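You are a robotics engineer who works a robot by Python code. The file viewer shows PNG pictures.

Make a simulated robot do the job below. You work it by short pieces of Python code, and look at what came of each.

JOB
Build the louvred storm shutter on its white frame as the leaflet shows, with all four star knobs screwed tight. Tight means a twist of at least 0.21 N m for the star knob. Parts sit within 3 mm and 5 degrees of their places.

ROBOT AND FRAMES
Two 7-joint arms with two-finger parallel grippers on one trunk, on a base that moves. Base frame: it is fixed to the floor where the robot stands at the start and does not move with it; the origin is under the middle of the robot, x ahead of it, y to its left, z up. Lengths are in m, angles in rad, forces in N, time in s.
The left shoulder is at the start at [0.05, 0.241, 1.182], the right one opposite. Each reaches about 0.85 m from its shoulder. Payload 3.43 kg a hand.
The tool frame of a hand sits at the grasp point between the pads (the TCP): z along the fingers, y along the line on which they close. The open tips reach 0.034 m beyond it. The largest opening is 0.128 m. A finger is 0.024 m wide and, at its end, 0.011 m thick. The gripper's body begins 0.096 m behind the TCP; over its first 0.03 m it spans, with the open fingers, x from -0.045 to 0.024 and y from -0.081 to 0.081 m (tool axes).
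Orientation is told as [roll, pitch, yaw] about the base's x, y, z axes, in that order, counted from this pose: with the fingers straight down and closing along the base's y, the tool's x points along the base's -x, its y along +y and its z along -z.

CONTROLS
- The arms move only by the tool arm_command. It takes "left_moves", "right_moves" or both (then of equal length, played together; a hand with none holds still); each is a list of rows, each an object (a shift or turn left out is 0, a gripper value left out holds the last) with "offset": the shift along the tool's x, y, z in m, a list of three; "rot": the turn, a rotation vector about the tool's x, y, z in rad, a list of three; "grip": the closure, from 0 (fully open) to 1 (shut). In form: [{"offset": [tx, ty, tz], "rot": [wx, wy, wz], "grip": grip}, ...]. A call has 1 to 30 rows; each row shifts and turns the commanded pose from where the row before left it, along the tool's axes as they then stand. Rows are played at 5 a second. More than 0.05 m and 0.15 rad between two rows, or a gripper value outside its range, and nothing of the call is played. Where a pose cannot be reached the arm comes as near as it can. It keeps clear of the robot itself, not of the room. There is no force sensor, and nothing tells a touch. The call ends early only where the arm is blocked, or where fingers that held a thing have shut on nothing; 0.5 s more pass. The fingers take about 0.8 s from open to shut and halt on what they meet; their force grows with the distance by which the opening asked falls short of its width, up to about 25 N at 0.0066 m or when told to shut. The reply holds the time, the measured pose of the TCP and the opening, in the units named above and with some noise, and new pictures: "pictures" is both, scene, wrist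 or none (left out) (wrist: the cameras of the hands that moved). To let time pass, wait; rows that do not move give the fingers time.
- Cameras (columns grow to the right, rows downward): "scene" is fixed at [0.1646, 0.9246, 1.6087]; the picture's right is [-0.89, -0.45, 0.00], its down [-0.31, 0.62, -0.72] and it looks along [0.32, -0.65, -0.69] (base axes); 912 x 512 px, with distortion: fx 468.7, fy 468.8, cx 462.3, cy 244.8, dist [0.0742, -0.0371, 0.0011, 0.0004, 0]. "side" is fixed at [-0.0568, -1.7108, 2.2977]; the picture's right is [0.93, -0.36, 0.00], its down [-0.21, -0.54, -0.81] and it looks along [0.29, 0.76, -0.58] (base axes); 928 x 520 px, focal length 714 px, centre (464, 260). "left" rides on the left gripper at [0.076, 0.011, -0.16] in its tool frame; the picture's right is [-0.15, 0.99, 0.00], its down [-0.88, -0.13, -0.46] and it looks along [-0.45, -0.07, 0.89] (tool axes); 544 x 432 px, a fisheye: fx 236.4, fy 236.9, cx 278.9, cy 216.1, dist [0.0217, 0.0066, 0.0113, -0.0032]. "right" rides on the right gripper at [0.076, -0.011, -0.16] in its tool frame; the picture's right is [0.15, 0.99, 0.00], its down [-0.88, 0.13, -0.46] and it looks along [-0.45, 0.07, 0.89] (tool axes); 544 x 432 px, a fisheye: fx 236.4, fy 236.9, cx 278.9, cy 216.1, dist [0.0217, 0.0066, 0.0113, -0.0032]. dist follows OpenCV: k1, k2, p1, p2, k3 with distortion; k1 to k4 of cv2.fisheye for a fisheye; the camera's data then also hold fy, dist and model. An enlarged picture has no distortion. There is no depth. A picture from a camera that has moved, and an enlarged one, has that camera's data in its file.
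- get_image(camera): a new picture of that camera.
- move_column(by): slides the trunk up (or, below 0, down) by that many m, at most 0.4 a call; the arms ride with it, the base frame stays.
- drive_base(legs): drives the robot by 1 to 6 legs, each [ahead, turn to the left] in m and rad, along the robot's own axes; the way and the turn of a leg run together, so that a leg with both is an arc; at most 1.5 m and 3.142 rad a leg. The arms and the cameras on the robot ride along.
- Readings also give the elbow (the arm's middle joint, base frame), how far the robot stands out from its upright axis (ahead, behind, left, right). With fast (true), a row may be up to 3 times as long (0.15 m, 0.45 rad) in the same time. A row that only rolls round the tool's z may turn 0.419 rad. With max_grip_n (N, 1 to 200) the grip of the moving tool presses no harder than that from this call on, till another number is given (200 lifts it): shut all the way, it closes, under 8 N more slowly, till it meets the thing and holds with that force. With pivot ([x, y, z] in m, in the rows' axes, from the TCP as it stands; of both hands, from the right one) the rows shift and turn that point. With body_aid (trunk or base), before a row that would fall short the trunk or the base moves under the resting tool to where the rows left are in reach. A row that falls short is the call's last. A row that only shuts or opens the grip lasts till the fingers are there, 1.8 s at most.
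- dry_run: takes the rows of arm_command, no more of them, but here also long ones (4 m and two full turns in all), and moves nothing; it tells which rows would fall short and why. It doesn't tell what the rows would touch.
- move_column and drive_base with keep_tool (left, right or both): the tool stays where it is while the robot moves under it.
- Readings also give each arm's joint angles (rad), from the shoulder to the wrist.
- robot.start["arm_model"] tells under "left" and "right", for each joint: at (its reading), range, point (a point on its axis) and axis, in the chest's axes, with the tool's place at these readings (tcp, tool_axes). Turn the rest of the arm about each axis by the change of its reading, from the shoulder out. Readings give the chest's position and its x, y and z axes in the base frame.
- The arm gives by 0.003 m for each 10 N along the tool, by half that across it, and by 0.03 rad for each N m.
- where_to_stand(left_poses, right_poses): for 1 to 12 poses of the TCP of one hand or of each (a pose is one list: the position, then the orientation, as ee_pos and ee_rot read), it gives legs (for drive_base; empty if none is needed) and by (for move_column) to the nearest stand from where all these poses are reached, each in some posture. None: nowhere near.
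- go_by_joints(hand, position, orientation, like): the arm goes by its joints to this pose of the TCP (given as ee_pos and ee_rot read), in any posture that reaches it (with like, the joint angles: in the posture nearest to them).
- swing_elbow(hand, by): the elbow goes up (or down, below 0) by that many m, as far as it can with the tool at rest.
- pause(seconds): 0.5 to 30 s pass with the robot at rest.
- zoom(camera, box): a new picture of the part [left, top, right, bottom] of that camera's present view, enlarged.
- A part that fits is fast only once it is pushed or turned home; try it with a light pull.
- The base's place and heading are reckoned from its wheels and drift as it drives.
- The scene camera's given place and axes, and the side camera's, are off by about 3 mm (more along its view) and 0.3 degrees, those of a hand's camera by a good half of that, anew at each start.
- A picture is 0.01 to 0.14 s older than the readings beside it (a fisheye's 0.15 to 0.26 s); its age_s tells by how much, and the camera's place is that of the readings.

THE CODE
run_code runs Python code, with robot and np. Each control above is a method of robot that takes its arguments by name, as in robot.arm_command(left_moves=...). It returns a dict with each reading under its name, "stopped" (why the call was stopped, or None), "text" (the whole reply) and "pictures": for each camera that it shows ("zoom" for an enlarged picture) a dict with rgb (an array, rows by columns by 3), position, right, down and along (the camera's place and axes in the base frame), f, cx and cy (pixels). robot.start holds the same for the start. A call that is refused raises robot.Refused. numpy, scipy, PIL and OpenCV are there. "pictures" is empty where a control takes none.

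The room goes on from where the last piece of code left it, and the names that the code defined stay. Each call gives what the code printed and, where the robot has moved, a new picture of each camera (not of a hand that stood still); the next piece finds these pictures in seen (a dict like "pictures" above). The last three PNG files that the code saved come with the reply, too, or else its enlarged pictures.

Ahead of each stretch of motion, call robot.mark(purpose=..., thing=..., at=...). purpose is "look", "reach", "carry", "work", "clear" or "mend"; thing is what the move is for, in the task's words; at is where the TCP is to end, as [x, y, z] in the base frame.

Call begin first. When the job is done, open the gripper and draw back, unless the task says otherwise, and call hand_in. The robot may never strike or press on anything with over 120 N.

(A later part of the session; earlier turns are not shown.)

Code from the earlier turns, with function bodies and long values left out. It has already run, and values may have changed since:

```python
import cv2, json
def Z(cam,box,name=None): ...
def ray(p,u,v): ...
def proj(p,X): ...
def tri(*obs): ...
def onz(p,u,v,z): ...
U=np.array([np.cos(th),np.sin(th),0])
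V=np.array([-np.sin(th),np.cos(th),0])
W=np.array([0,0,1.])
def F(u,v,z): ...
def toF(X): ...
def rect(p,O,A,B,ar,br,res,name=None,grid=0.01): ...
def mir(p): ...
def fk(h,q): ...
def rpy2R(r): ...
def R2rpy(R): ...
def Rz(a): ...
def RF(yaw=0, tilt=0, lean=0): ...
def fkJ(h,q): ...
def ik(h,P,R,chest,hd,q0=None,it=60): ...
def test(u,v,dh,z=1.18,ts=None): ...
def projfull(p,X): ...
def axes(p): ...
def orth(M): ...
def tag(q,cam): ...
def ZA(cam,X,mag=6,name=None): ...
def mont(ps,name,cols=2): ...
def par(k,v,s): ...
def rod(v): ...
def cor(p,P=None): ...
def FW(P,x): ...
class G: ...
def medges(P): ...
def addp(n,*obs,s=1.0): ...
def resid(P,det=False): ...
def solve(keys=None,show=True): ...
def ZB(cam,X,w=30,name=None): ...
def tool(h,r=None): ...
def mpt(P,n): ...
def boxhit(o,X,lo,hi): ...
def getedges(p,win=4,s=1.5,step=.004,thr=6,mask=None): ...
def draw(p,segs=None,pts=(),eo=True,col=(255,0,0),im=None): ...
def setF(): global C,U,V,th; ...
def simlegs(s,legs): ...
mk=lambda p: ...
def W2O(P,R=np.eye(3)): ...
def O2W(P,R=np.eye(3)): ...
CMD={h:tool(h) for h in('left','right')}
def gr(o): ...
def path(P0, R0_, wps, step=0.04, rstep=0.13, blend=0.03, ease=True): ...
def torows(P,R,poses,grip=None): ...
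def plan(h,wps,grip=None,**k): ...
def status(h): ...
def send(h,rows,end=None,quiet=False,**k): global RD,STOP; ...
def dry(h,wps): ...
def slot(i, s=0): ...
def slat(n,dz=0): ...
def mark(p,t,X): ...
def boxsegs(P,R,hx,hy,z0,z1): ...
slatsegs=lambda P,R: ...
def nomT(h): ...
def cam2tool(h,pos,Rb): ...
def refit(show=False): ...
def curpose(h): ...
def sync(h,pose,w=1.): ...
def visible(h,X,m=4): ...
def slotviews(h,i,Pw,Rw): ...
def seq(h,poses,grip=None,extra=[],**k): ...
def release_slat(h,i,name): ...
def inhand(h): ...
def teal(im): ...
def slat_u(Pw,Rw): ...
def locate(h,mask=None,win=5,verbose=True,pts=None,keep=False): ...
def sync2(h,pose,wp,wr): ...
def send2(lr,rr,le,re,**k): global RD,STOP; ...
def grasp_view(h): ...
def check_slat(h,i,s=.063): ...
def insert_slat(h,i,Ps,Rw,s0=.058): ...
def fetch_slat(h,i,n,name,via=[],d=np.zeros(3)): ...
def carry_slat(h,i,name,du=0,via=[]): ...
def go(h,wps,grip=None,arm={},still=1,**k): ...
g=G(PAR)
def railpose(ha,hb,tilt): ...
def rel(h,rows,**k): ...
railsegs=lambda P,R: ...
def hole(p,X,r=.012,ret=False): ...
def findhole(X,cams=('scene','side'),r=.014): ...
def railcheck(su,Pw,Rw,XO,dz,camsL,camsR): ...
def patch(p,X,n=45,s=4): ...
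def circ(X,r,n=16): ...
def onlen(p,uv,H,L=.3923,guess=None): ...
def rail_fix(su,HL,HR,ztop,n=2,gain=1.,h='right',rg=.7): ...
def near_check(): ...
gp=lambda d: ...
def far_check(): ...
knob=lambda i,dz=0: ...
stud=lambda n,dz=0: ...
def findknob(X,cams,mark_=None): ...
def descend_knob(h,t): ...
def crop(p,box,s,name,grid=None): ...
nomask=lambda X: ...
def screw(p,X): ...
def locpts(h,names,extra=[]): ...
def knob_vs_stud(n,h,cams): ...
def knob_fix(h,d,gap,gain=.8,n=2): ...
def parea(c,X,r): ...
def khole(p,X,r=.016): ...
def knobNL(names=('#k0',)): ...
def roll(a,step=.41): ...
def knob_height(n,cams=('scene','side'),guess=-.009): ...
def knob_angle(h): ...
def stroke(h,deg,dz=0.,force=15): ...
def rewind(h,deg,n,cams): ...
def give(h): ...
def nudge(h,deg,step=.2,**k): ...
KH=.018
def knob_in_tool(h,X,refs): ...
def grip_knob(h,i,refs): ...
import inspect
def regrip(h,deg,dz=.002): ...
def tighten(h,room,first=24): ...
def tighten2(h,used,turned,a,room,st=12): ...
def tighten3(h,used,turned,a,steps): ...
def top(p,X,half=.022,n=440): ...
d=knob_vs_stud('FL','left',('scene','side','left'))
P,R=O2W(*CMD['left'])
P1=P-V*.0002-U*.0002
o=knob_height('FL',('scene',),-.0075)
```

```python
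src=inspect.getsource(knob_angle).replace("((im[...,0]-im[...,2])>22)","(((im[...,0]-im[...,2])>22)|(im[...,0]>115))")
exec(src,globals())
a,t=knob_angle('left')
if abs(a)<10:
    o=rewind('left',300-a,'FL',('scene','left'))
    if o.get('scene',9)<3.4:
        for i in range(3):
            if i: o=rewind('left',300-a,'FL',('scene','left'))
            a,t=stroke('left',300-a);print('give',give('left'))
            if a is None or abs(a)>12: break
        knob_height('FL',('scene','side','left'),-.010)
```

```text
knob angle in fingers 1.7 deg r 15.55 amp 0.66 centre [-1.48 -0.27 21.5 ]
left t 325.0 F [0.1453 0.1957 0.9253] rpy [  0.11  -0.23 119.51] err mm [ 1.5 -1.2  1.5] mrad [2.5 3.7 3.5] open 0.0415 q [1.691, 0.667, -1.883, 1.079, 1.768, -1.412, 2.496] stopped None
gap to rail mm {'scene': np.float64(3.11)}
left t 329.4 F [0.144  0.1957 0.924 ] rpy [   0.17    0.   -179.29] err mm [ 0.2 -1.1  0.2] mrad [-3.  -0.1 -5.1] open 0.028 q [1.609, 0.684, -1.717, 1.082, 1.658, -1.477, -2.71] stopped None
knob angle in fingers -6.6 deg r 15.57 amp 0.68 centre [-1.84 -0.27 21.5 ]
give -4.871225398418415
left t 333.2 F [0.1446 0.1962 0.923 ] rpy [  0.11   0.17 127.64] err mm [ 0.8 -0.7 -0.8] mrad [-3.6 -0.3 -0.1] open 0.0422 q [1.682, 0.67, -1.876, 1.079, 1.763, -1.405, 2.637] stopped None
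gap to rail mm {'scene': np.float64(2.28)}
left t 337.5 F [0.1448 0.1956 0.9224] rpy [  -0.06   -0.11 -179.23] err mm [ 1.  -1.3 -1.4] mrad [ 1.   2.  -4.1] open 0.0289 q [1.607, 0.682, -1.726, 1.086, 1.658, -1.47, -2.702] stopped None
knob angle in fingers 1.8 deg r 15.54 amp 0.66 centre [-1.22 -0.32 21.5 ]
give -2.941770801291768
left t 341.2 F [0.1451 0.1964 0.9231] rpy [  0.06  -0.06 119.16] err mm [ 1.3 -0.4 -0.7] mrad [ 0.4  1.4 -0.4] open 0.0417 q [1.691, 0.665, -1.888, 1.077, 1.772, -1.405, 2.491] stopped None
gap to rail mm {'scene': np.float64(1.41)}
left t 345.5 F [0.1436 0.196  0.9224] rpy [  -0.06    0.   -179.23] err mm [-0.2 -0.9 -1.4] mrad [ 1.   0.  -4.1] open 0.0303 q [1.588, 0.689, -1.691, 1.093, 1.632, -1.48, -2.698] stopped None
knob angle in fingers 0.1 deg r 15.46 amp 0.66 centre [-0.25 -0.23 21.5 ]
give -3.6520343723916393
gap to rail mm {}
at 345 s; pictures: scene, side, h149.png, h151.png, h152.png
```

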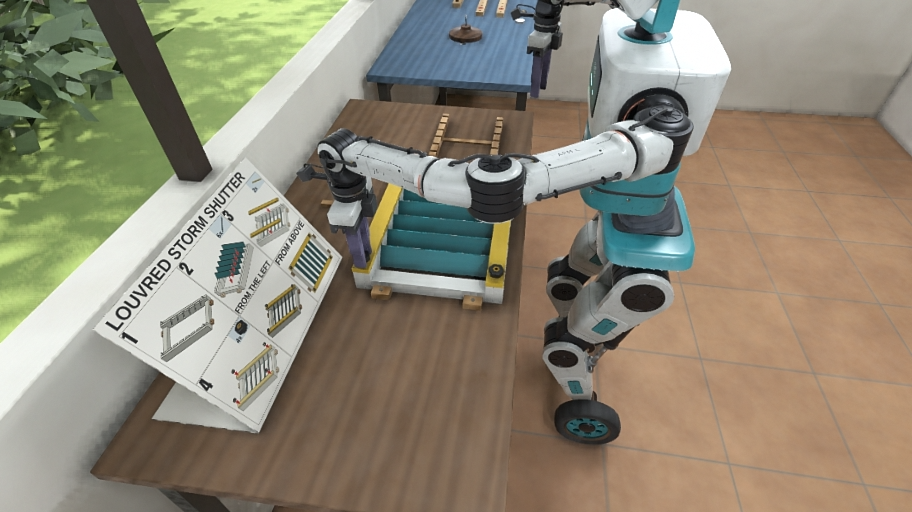

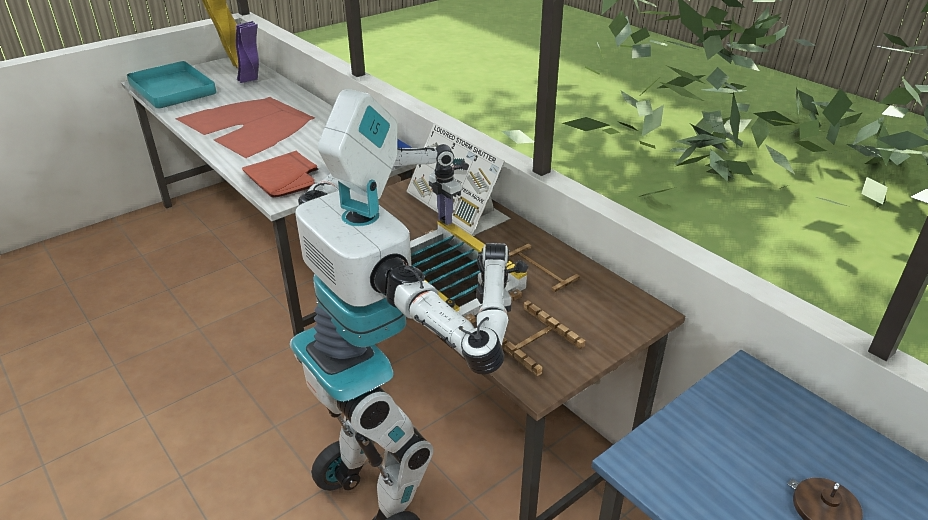

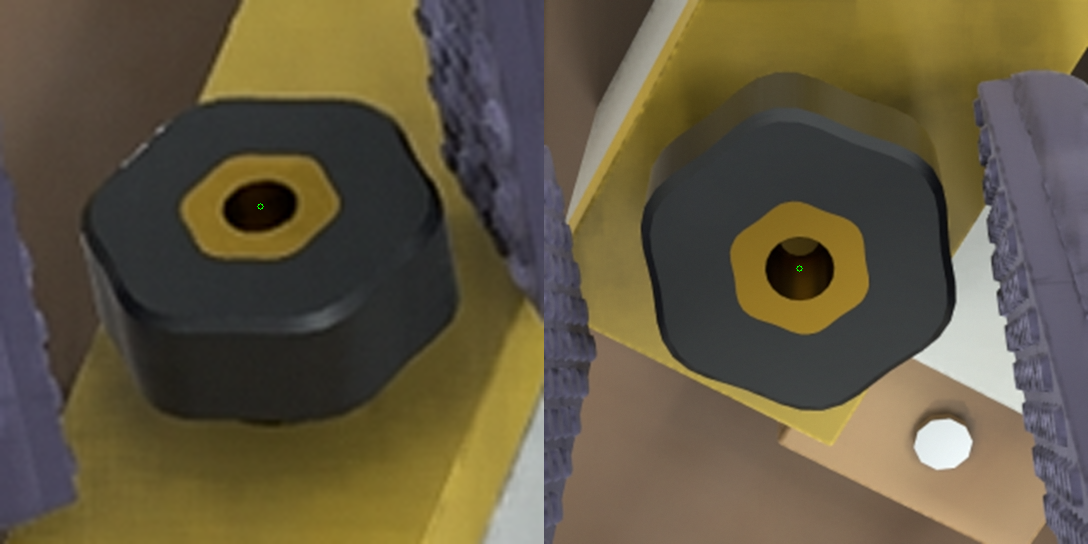

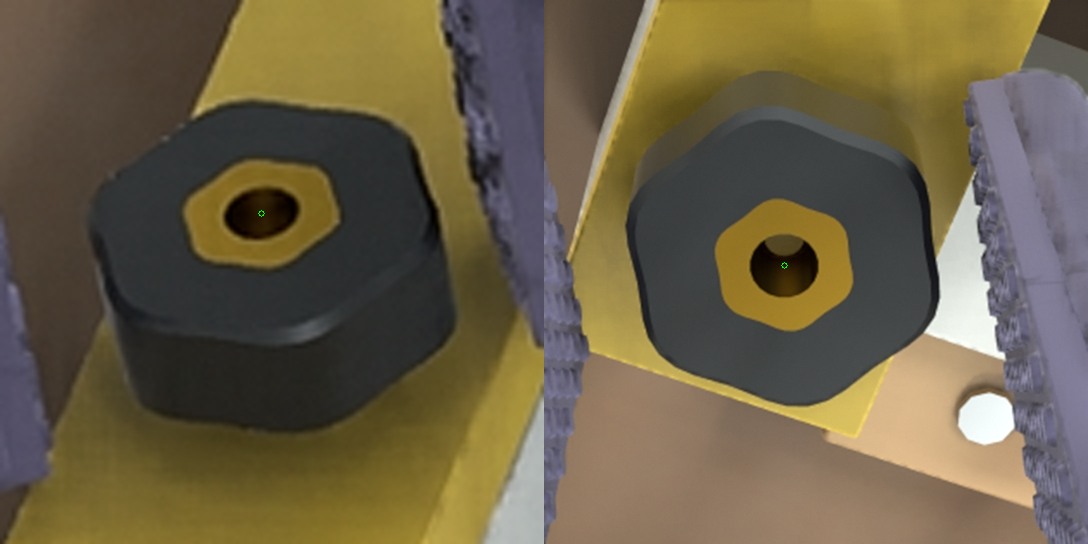

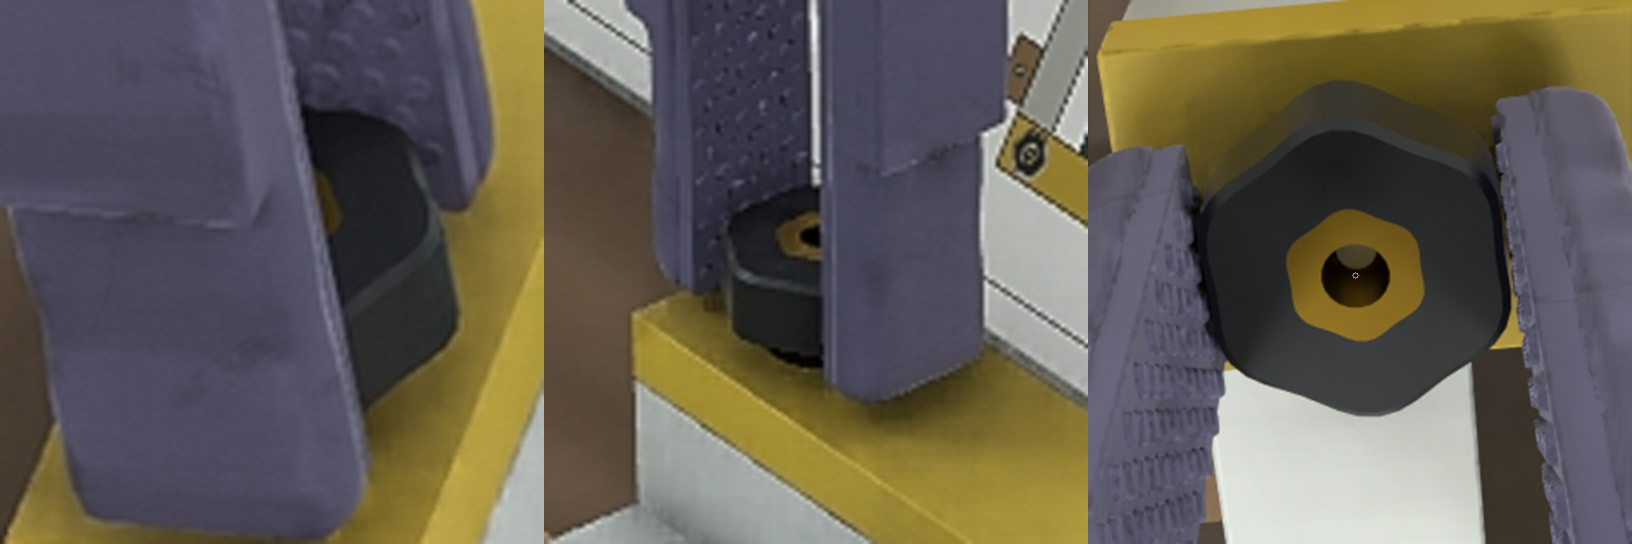

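```python
a,t=regrip('left',300-a,.0012);o=knob_height('FL',('scene',),-.010)
rel('left',roll(np.radians(235),.38));a2,t=knob_angle('left');print(give('left'))
a,gv,used,turned=tighten3('left',235,235+a2-a,a2,[33,22,14])
o=knob_height('FL',('scene','side','left'),-.011)
```

```text
left t 350.2 F [0.1438 0.1968 0.9235] rpy [  0.23   0.11 120.83] err mm [-0.1 -0.1  0.9] mrad [-3.8  2.4 -0.5] open 0.0287 q [1.669, 0.675, -1.847, 1.084, 1.745, -1.419, 2.522] stopped None
knob angle in fingers -0.3 deg r 15.43 amp 0.70 centre [-0.14 -0.22 21.5 ]
gap to rail mm {'scene': np.float64(0.61)}
left t 353.0 F [0.1444 0.1961 0.9222] rpy [  -0.29   -0.23 -114.14] err mm [ 0.5 -0.8 -0.4] mrad [-1.6  6.2 -0. ] open 0.0278 q [1.613, 0.681, -1.74, 1.079, 1.672, -1.464, -1.573] stopped None
knob angle in fingers -5.0 deg r 15.40 amp 0.69 centre [-0.5 -0.3 21.5]
0.22786801856423564
left t 353.9 F [0.1446 0.1965 0.9221] rpy [  -0.06   -0.17 -146.46] err mm [ 0.8 -0.4 -0.5] mrad [-0.8  3.1 12. ] open 0.0278 q [1.613, 0.681, -1.742, 1.079, 1.672, -1.463, -2.138] stopped None
knob angle in fingers -7.4 deg r 15.46 amp 0.71 centre [-0.99 -0.2  21.5 ]
   give mrad 13.3
   used 268 step turned 30.6 total 260.9
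left t 354.7 F [0.1454 0.1964 0.9223] rpy [   0.11    0.11 -168.  ] err mm [ 1.6 -0.5 -0.3] mrad [-1.6 -2.4 19.9] open 0.0293 q [1.597, 0.686, -1.71, 1.084, 1.648, -1.468, -2.51] stopped None
knob angle in fingers -14.1 deg r 15.48 amp 0.72 centre [-2.4  -0.05 21.5 ]
   give mrad 19.8
   used 290 step turned 15.3 total 276.2
left t 355.5 F [0.1446 0.1961 0.9234] rpy [  0.06   0.06 177.04] err mm [ 0.8 -0.8  0.8] mrad [-1.  -0.9  3.3] open 0.0299 q [1.588, 0.688, -1.691, 1.087, 1.634, -1.478, -2.768] stopped None
knob angle in fingers 28.9 deg r 15.47 amp 0.73 centre [-1.84 -0.28 21.5 ]
   give mrad 3.3
   used 304 step turned -3.0 total 273.2
gap to rail mm {}
at 355 s; pictures: scene, left, side, h153.png, h157.png
```

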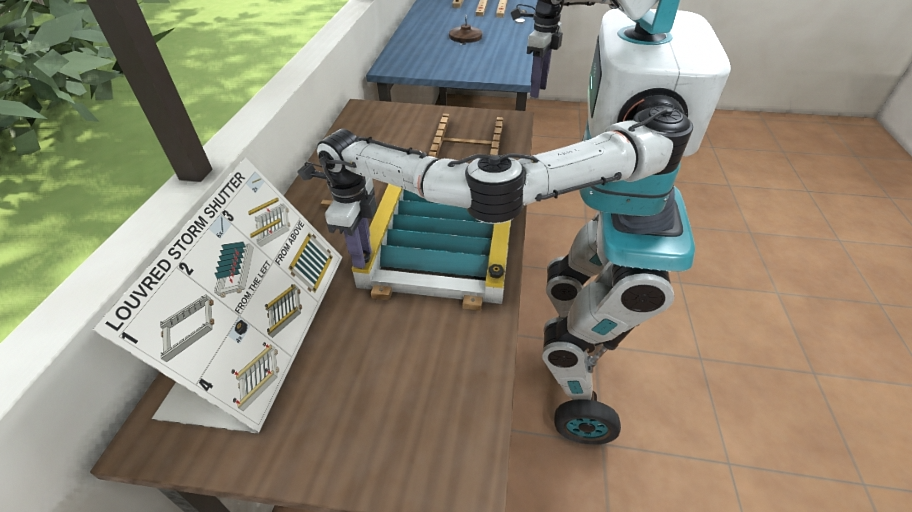

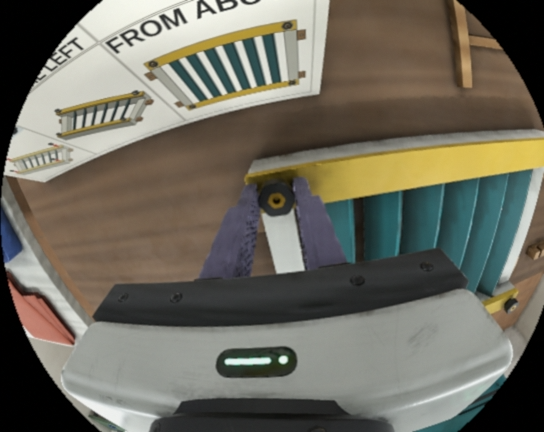

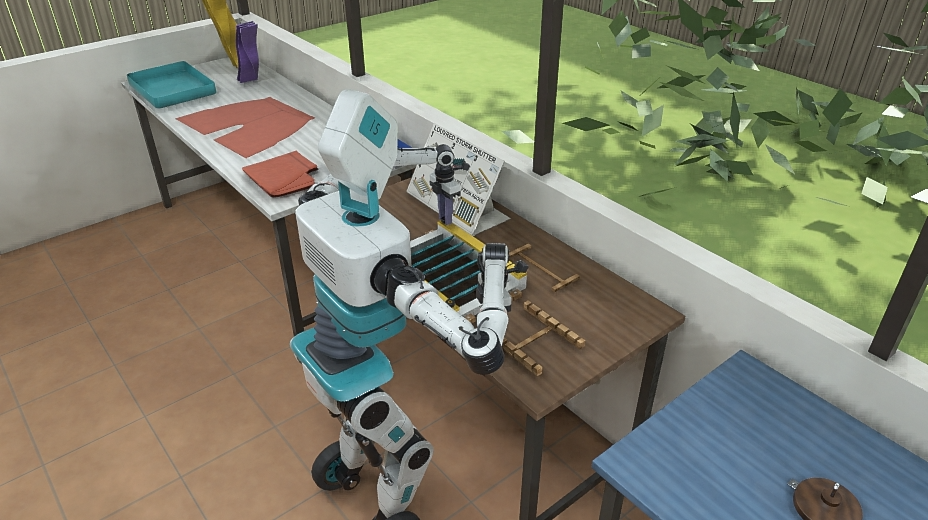

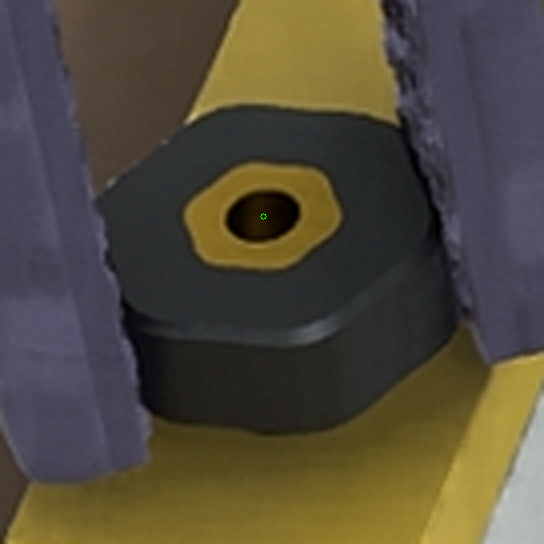

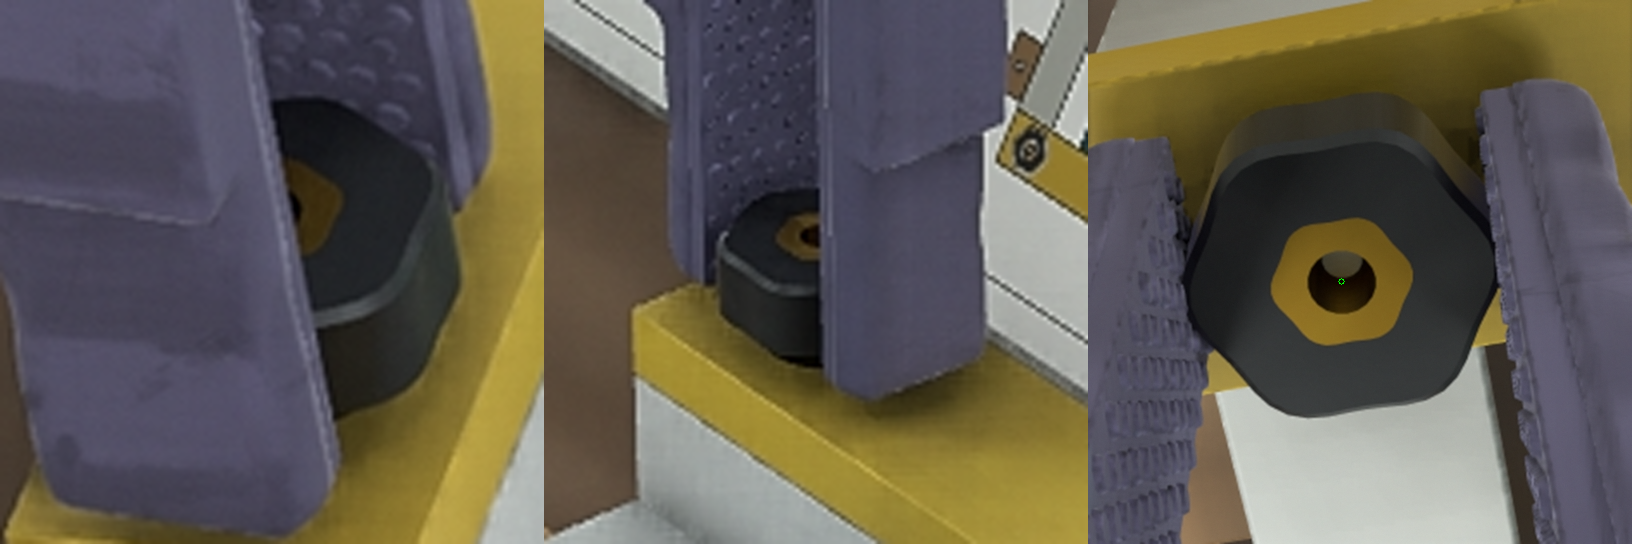

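```python
P_,R_=O2W(*CMD['left'])
wpl=[(P_+W*.06,R_),(F(-.17,.40,1.01),RF(-140))]
r=dry('left',wpl)
if 'every row is in reach' in r['text']:
    mark('clear','fourth star knob',wpl[-1][0])
    rel('left',[dict(grip=gr(.05)),dict(offset=[0,0,-.008]),dict(offset=[0,0,-.017])])
    go('left',wpl,grip=0.,step=.04,still=1)
for n in('NL','NR','FL','FR'):
    print(n,end=' ');knob_height(n,('scene','side'),-.0114)
a_=Z('scene',[335,140,535,320]);b_=Z('side',[395,205,545,330])
mont([a_['rgb']],'f1.png',1);mont([b_['rgb']],'f2.png',1)
ims=[]
for c in('scene','side'):
    for n in('NL','NR','FL','FR'):
        X=stud(n)*[1,1,0]+W*(g.zt+.012+KH);ims.append(cv2.resize(patch(ZA(c,X),X-W*.008,90,3)['rgb'],(420,420)))
mont(ims,'f3.png',4)
```

```text
every row is in reach
left t 356.8 F [0.1455 0.1967 0.9482] rpy [ -0.06   0.06 177.04] err mm [ 1.7 -0.2  0.6] mrad [ 0.9 -1.   3.3] open 0.0501 q [1.651, 0.689, -1.717, 1.093, 1.669, -1.513, -2.768] stopped None
left t 359.5 F [-0.1722  0.3976  1.011 ] rpy [   0.      0.17 -139.7 ] err mm [-2.2 -2.4  1. ] mrad [ 1.9 -2.3  5.3] open 0.1279 q [1.918, 1.887, -1.609, 2.032, 1.602, -1.878, -2.258] stopped None
NL gap to rail mm {}
NR gap to rail mm {'scene': np.float64(0.01), 'side': np.float64(0.05)}
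FL gap to rail mm {'scene': np.float64(-0.13), 'side': np.float64(-0.1)}
FR gap to rail mm {'scene': np.float64(-0.09)}
at 360 s; pictures: scene, left, side, f1.png, f2.png, f3.png
```

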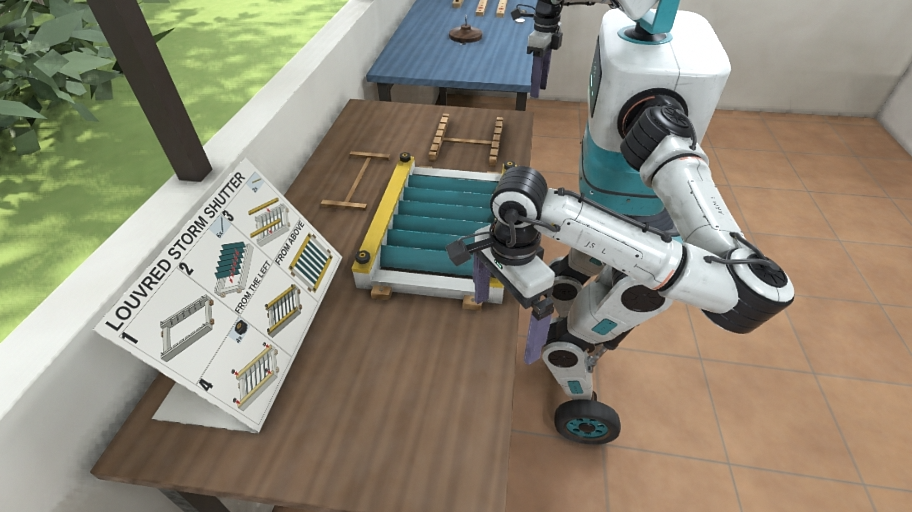

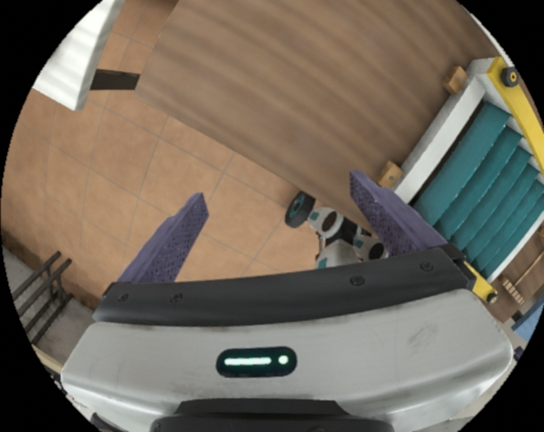

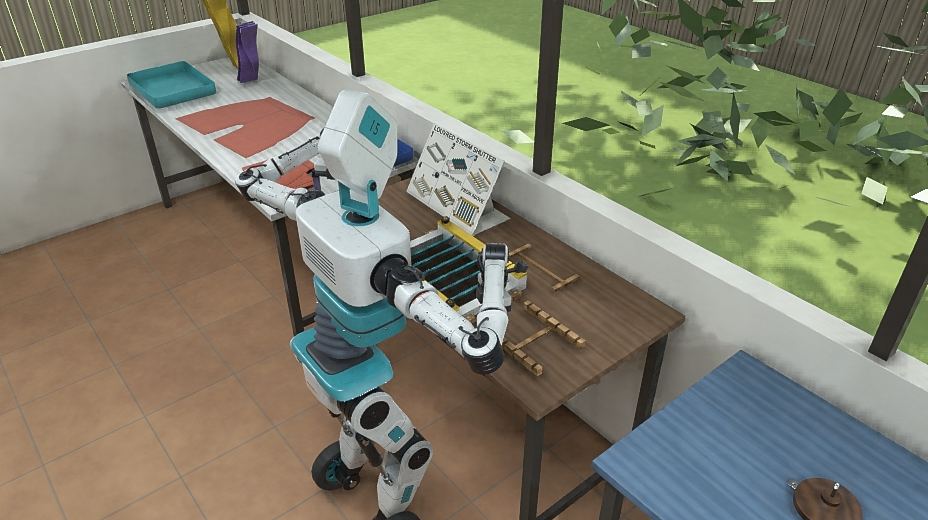

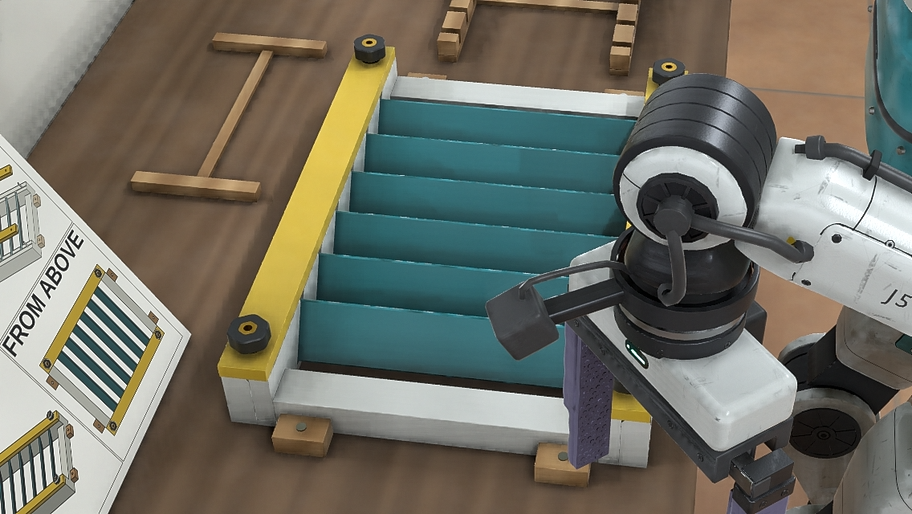

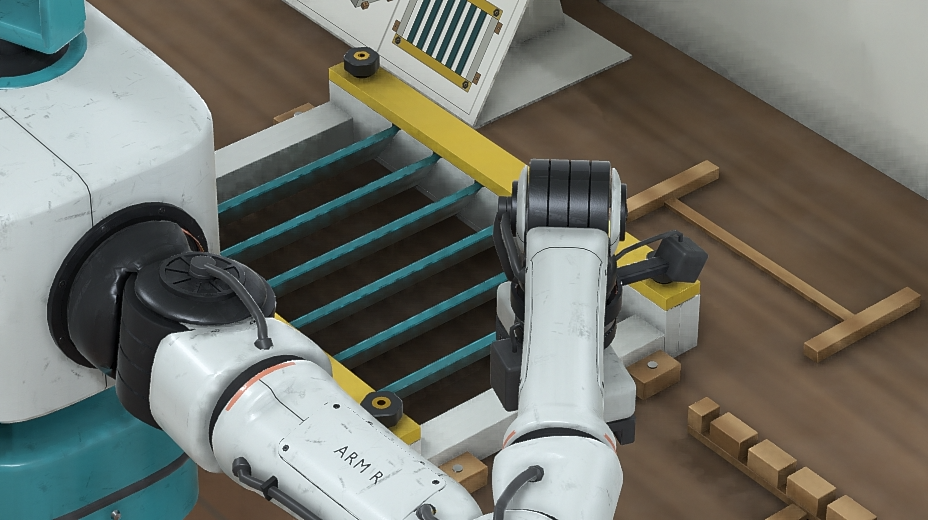

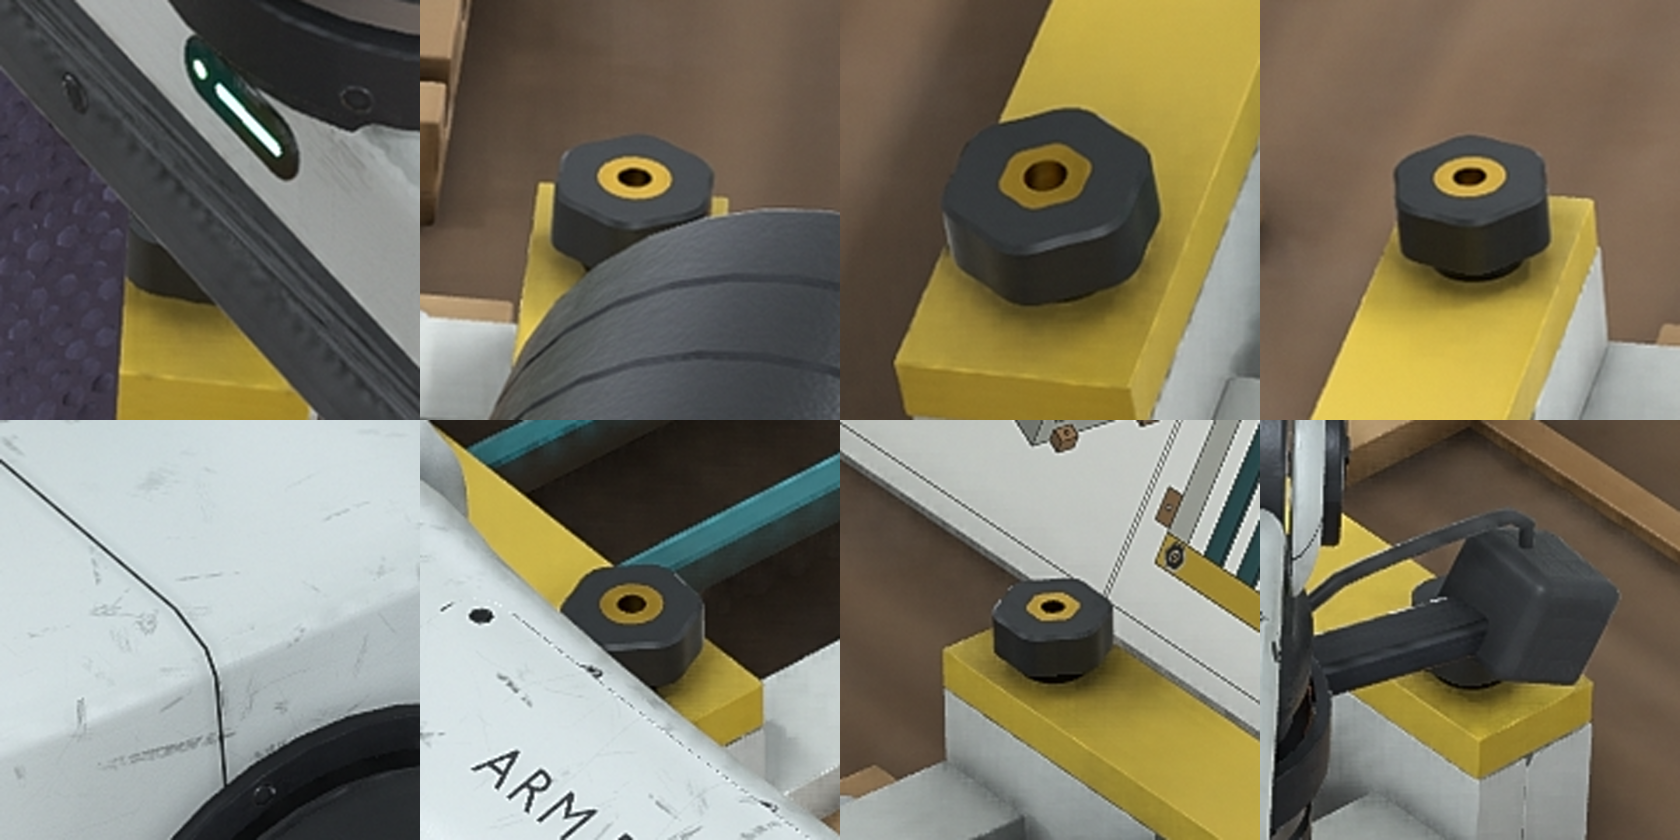

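```python
mark('clear','shutter',O2W(*CMD['right'])[0])
rel('right',[dict(grip=0.)])
```

```text
right t 360.7 F [-0.1996 -0.4618  1.0117] rpy [  0.4   -0.06 159.9 ] err mm [ 0.4 -1.8  1.7] mrad [-6.2  3.3 -1.7] open 0.1279 q [1.41, 1.621, -1.121, 2.457, -1.339, 1.751, 1.178] stopped None
at 361 s; pictures: scene, right, side
```

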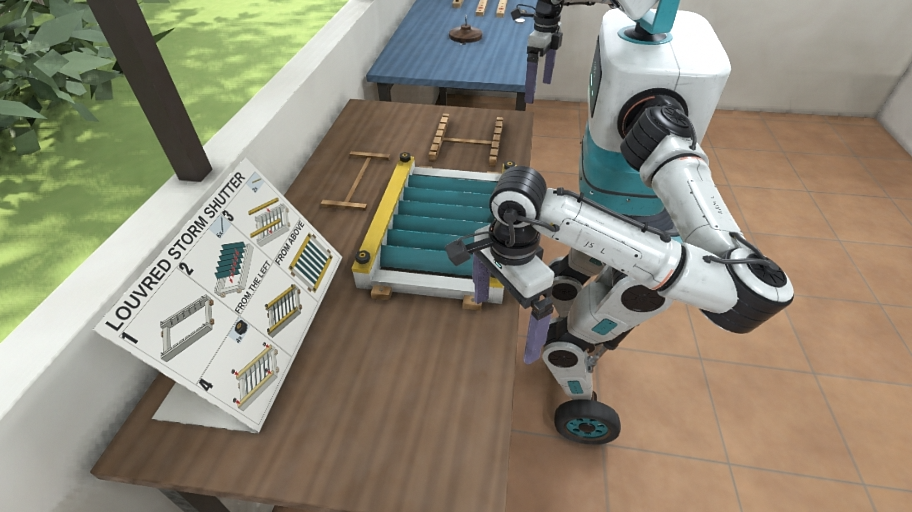

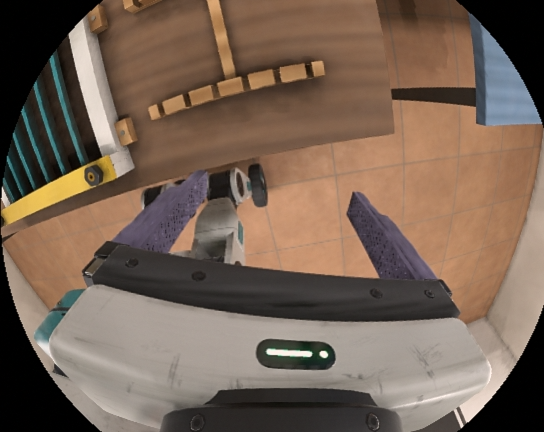

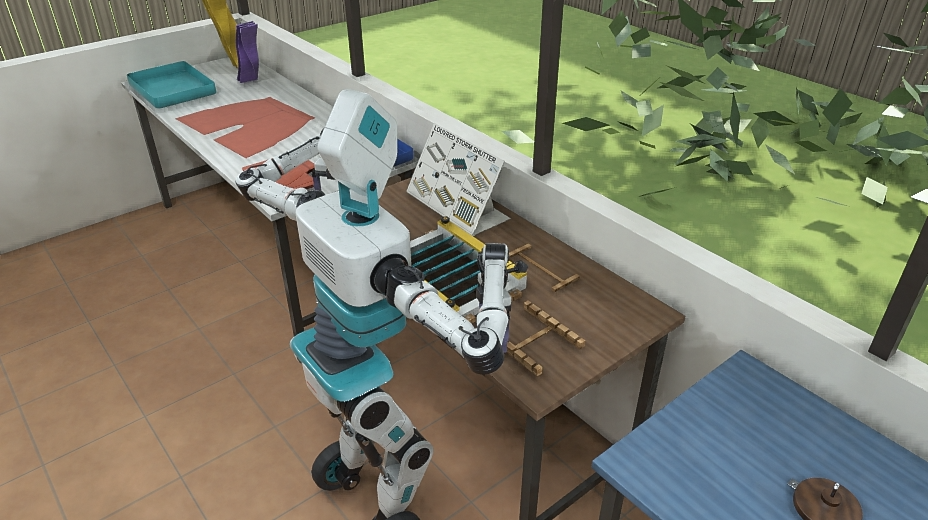

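Request:
hand_in()

```text
Handed in.
```

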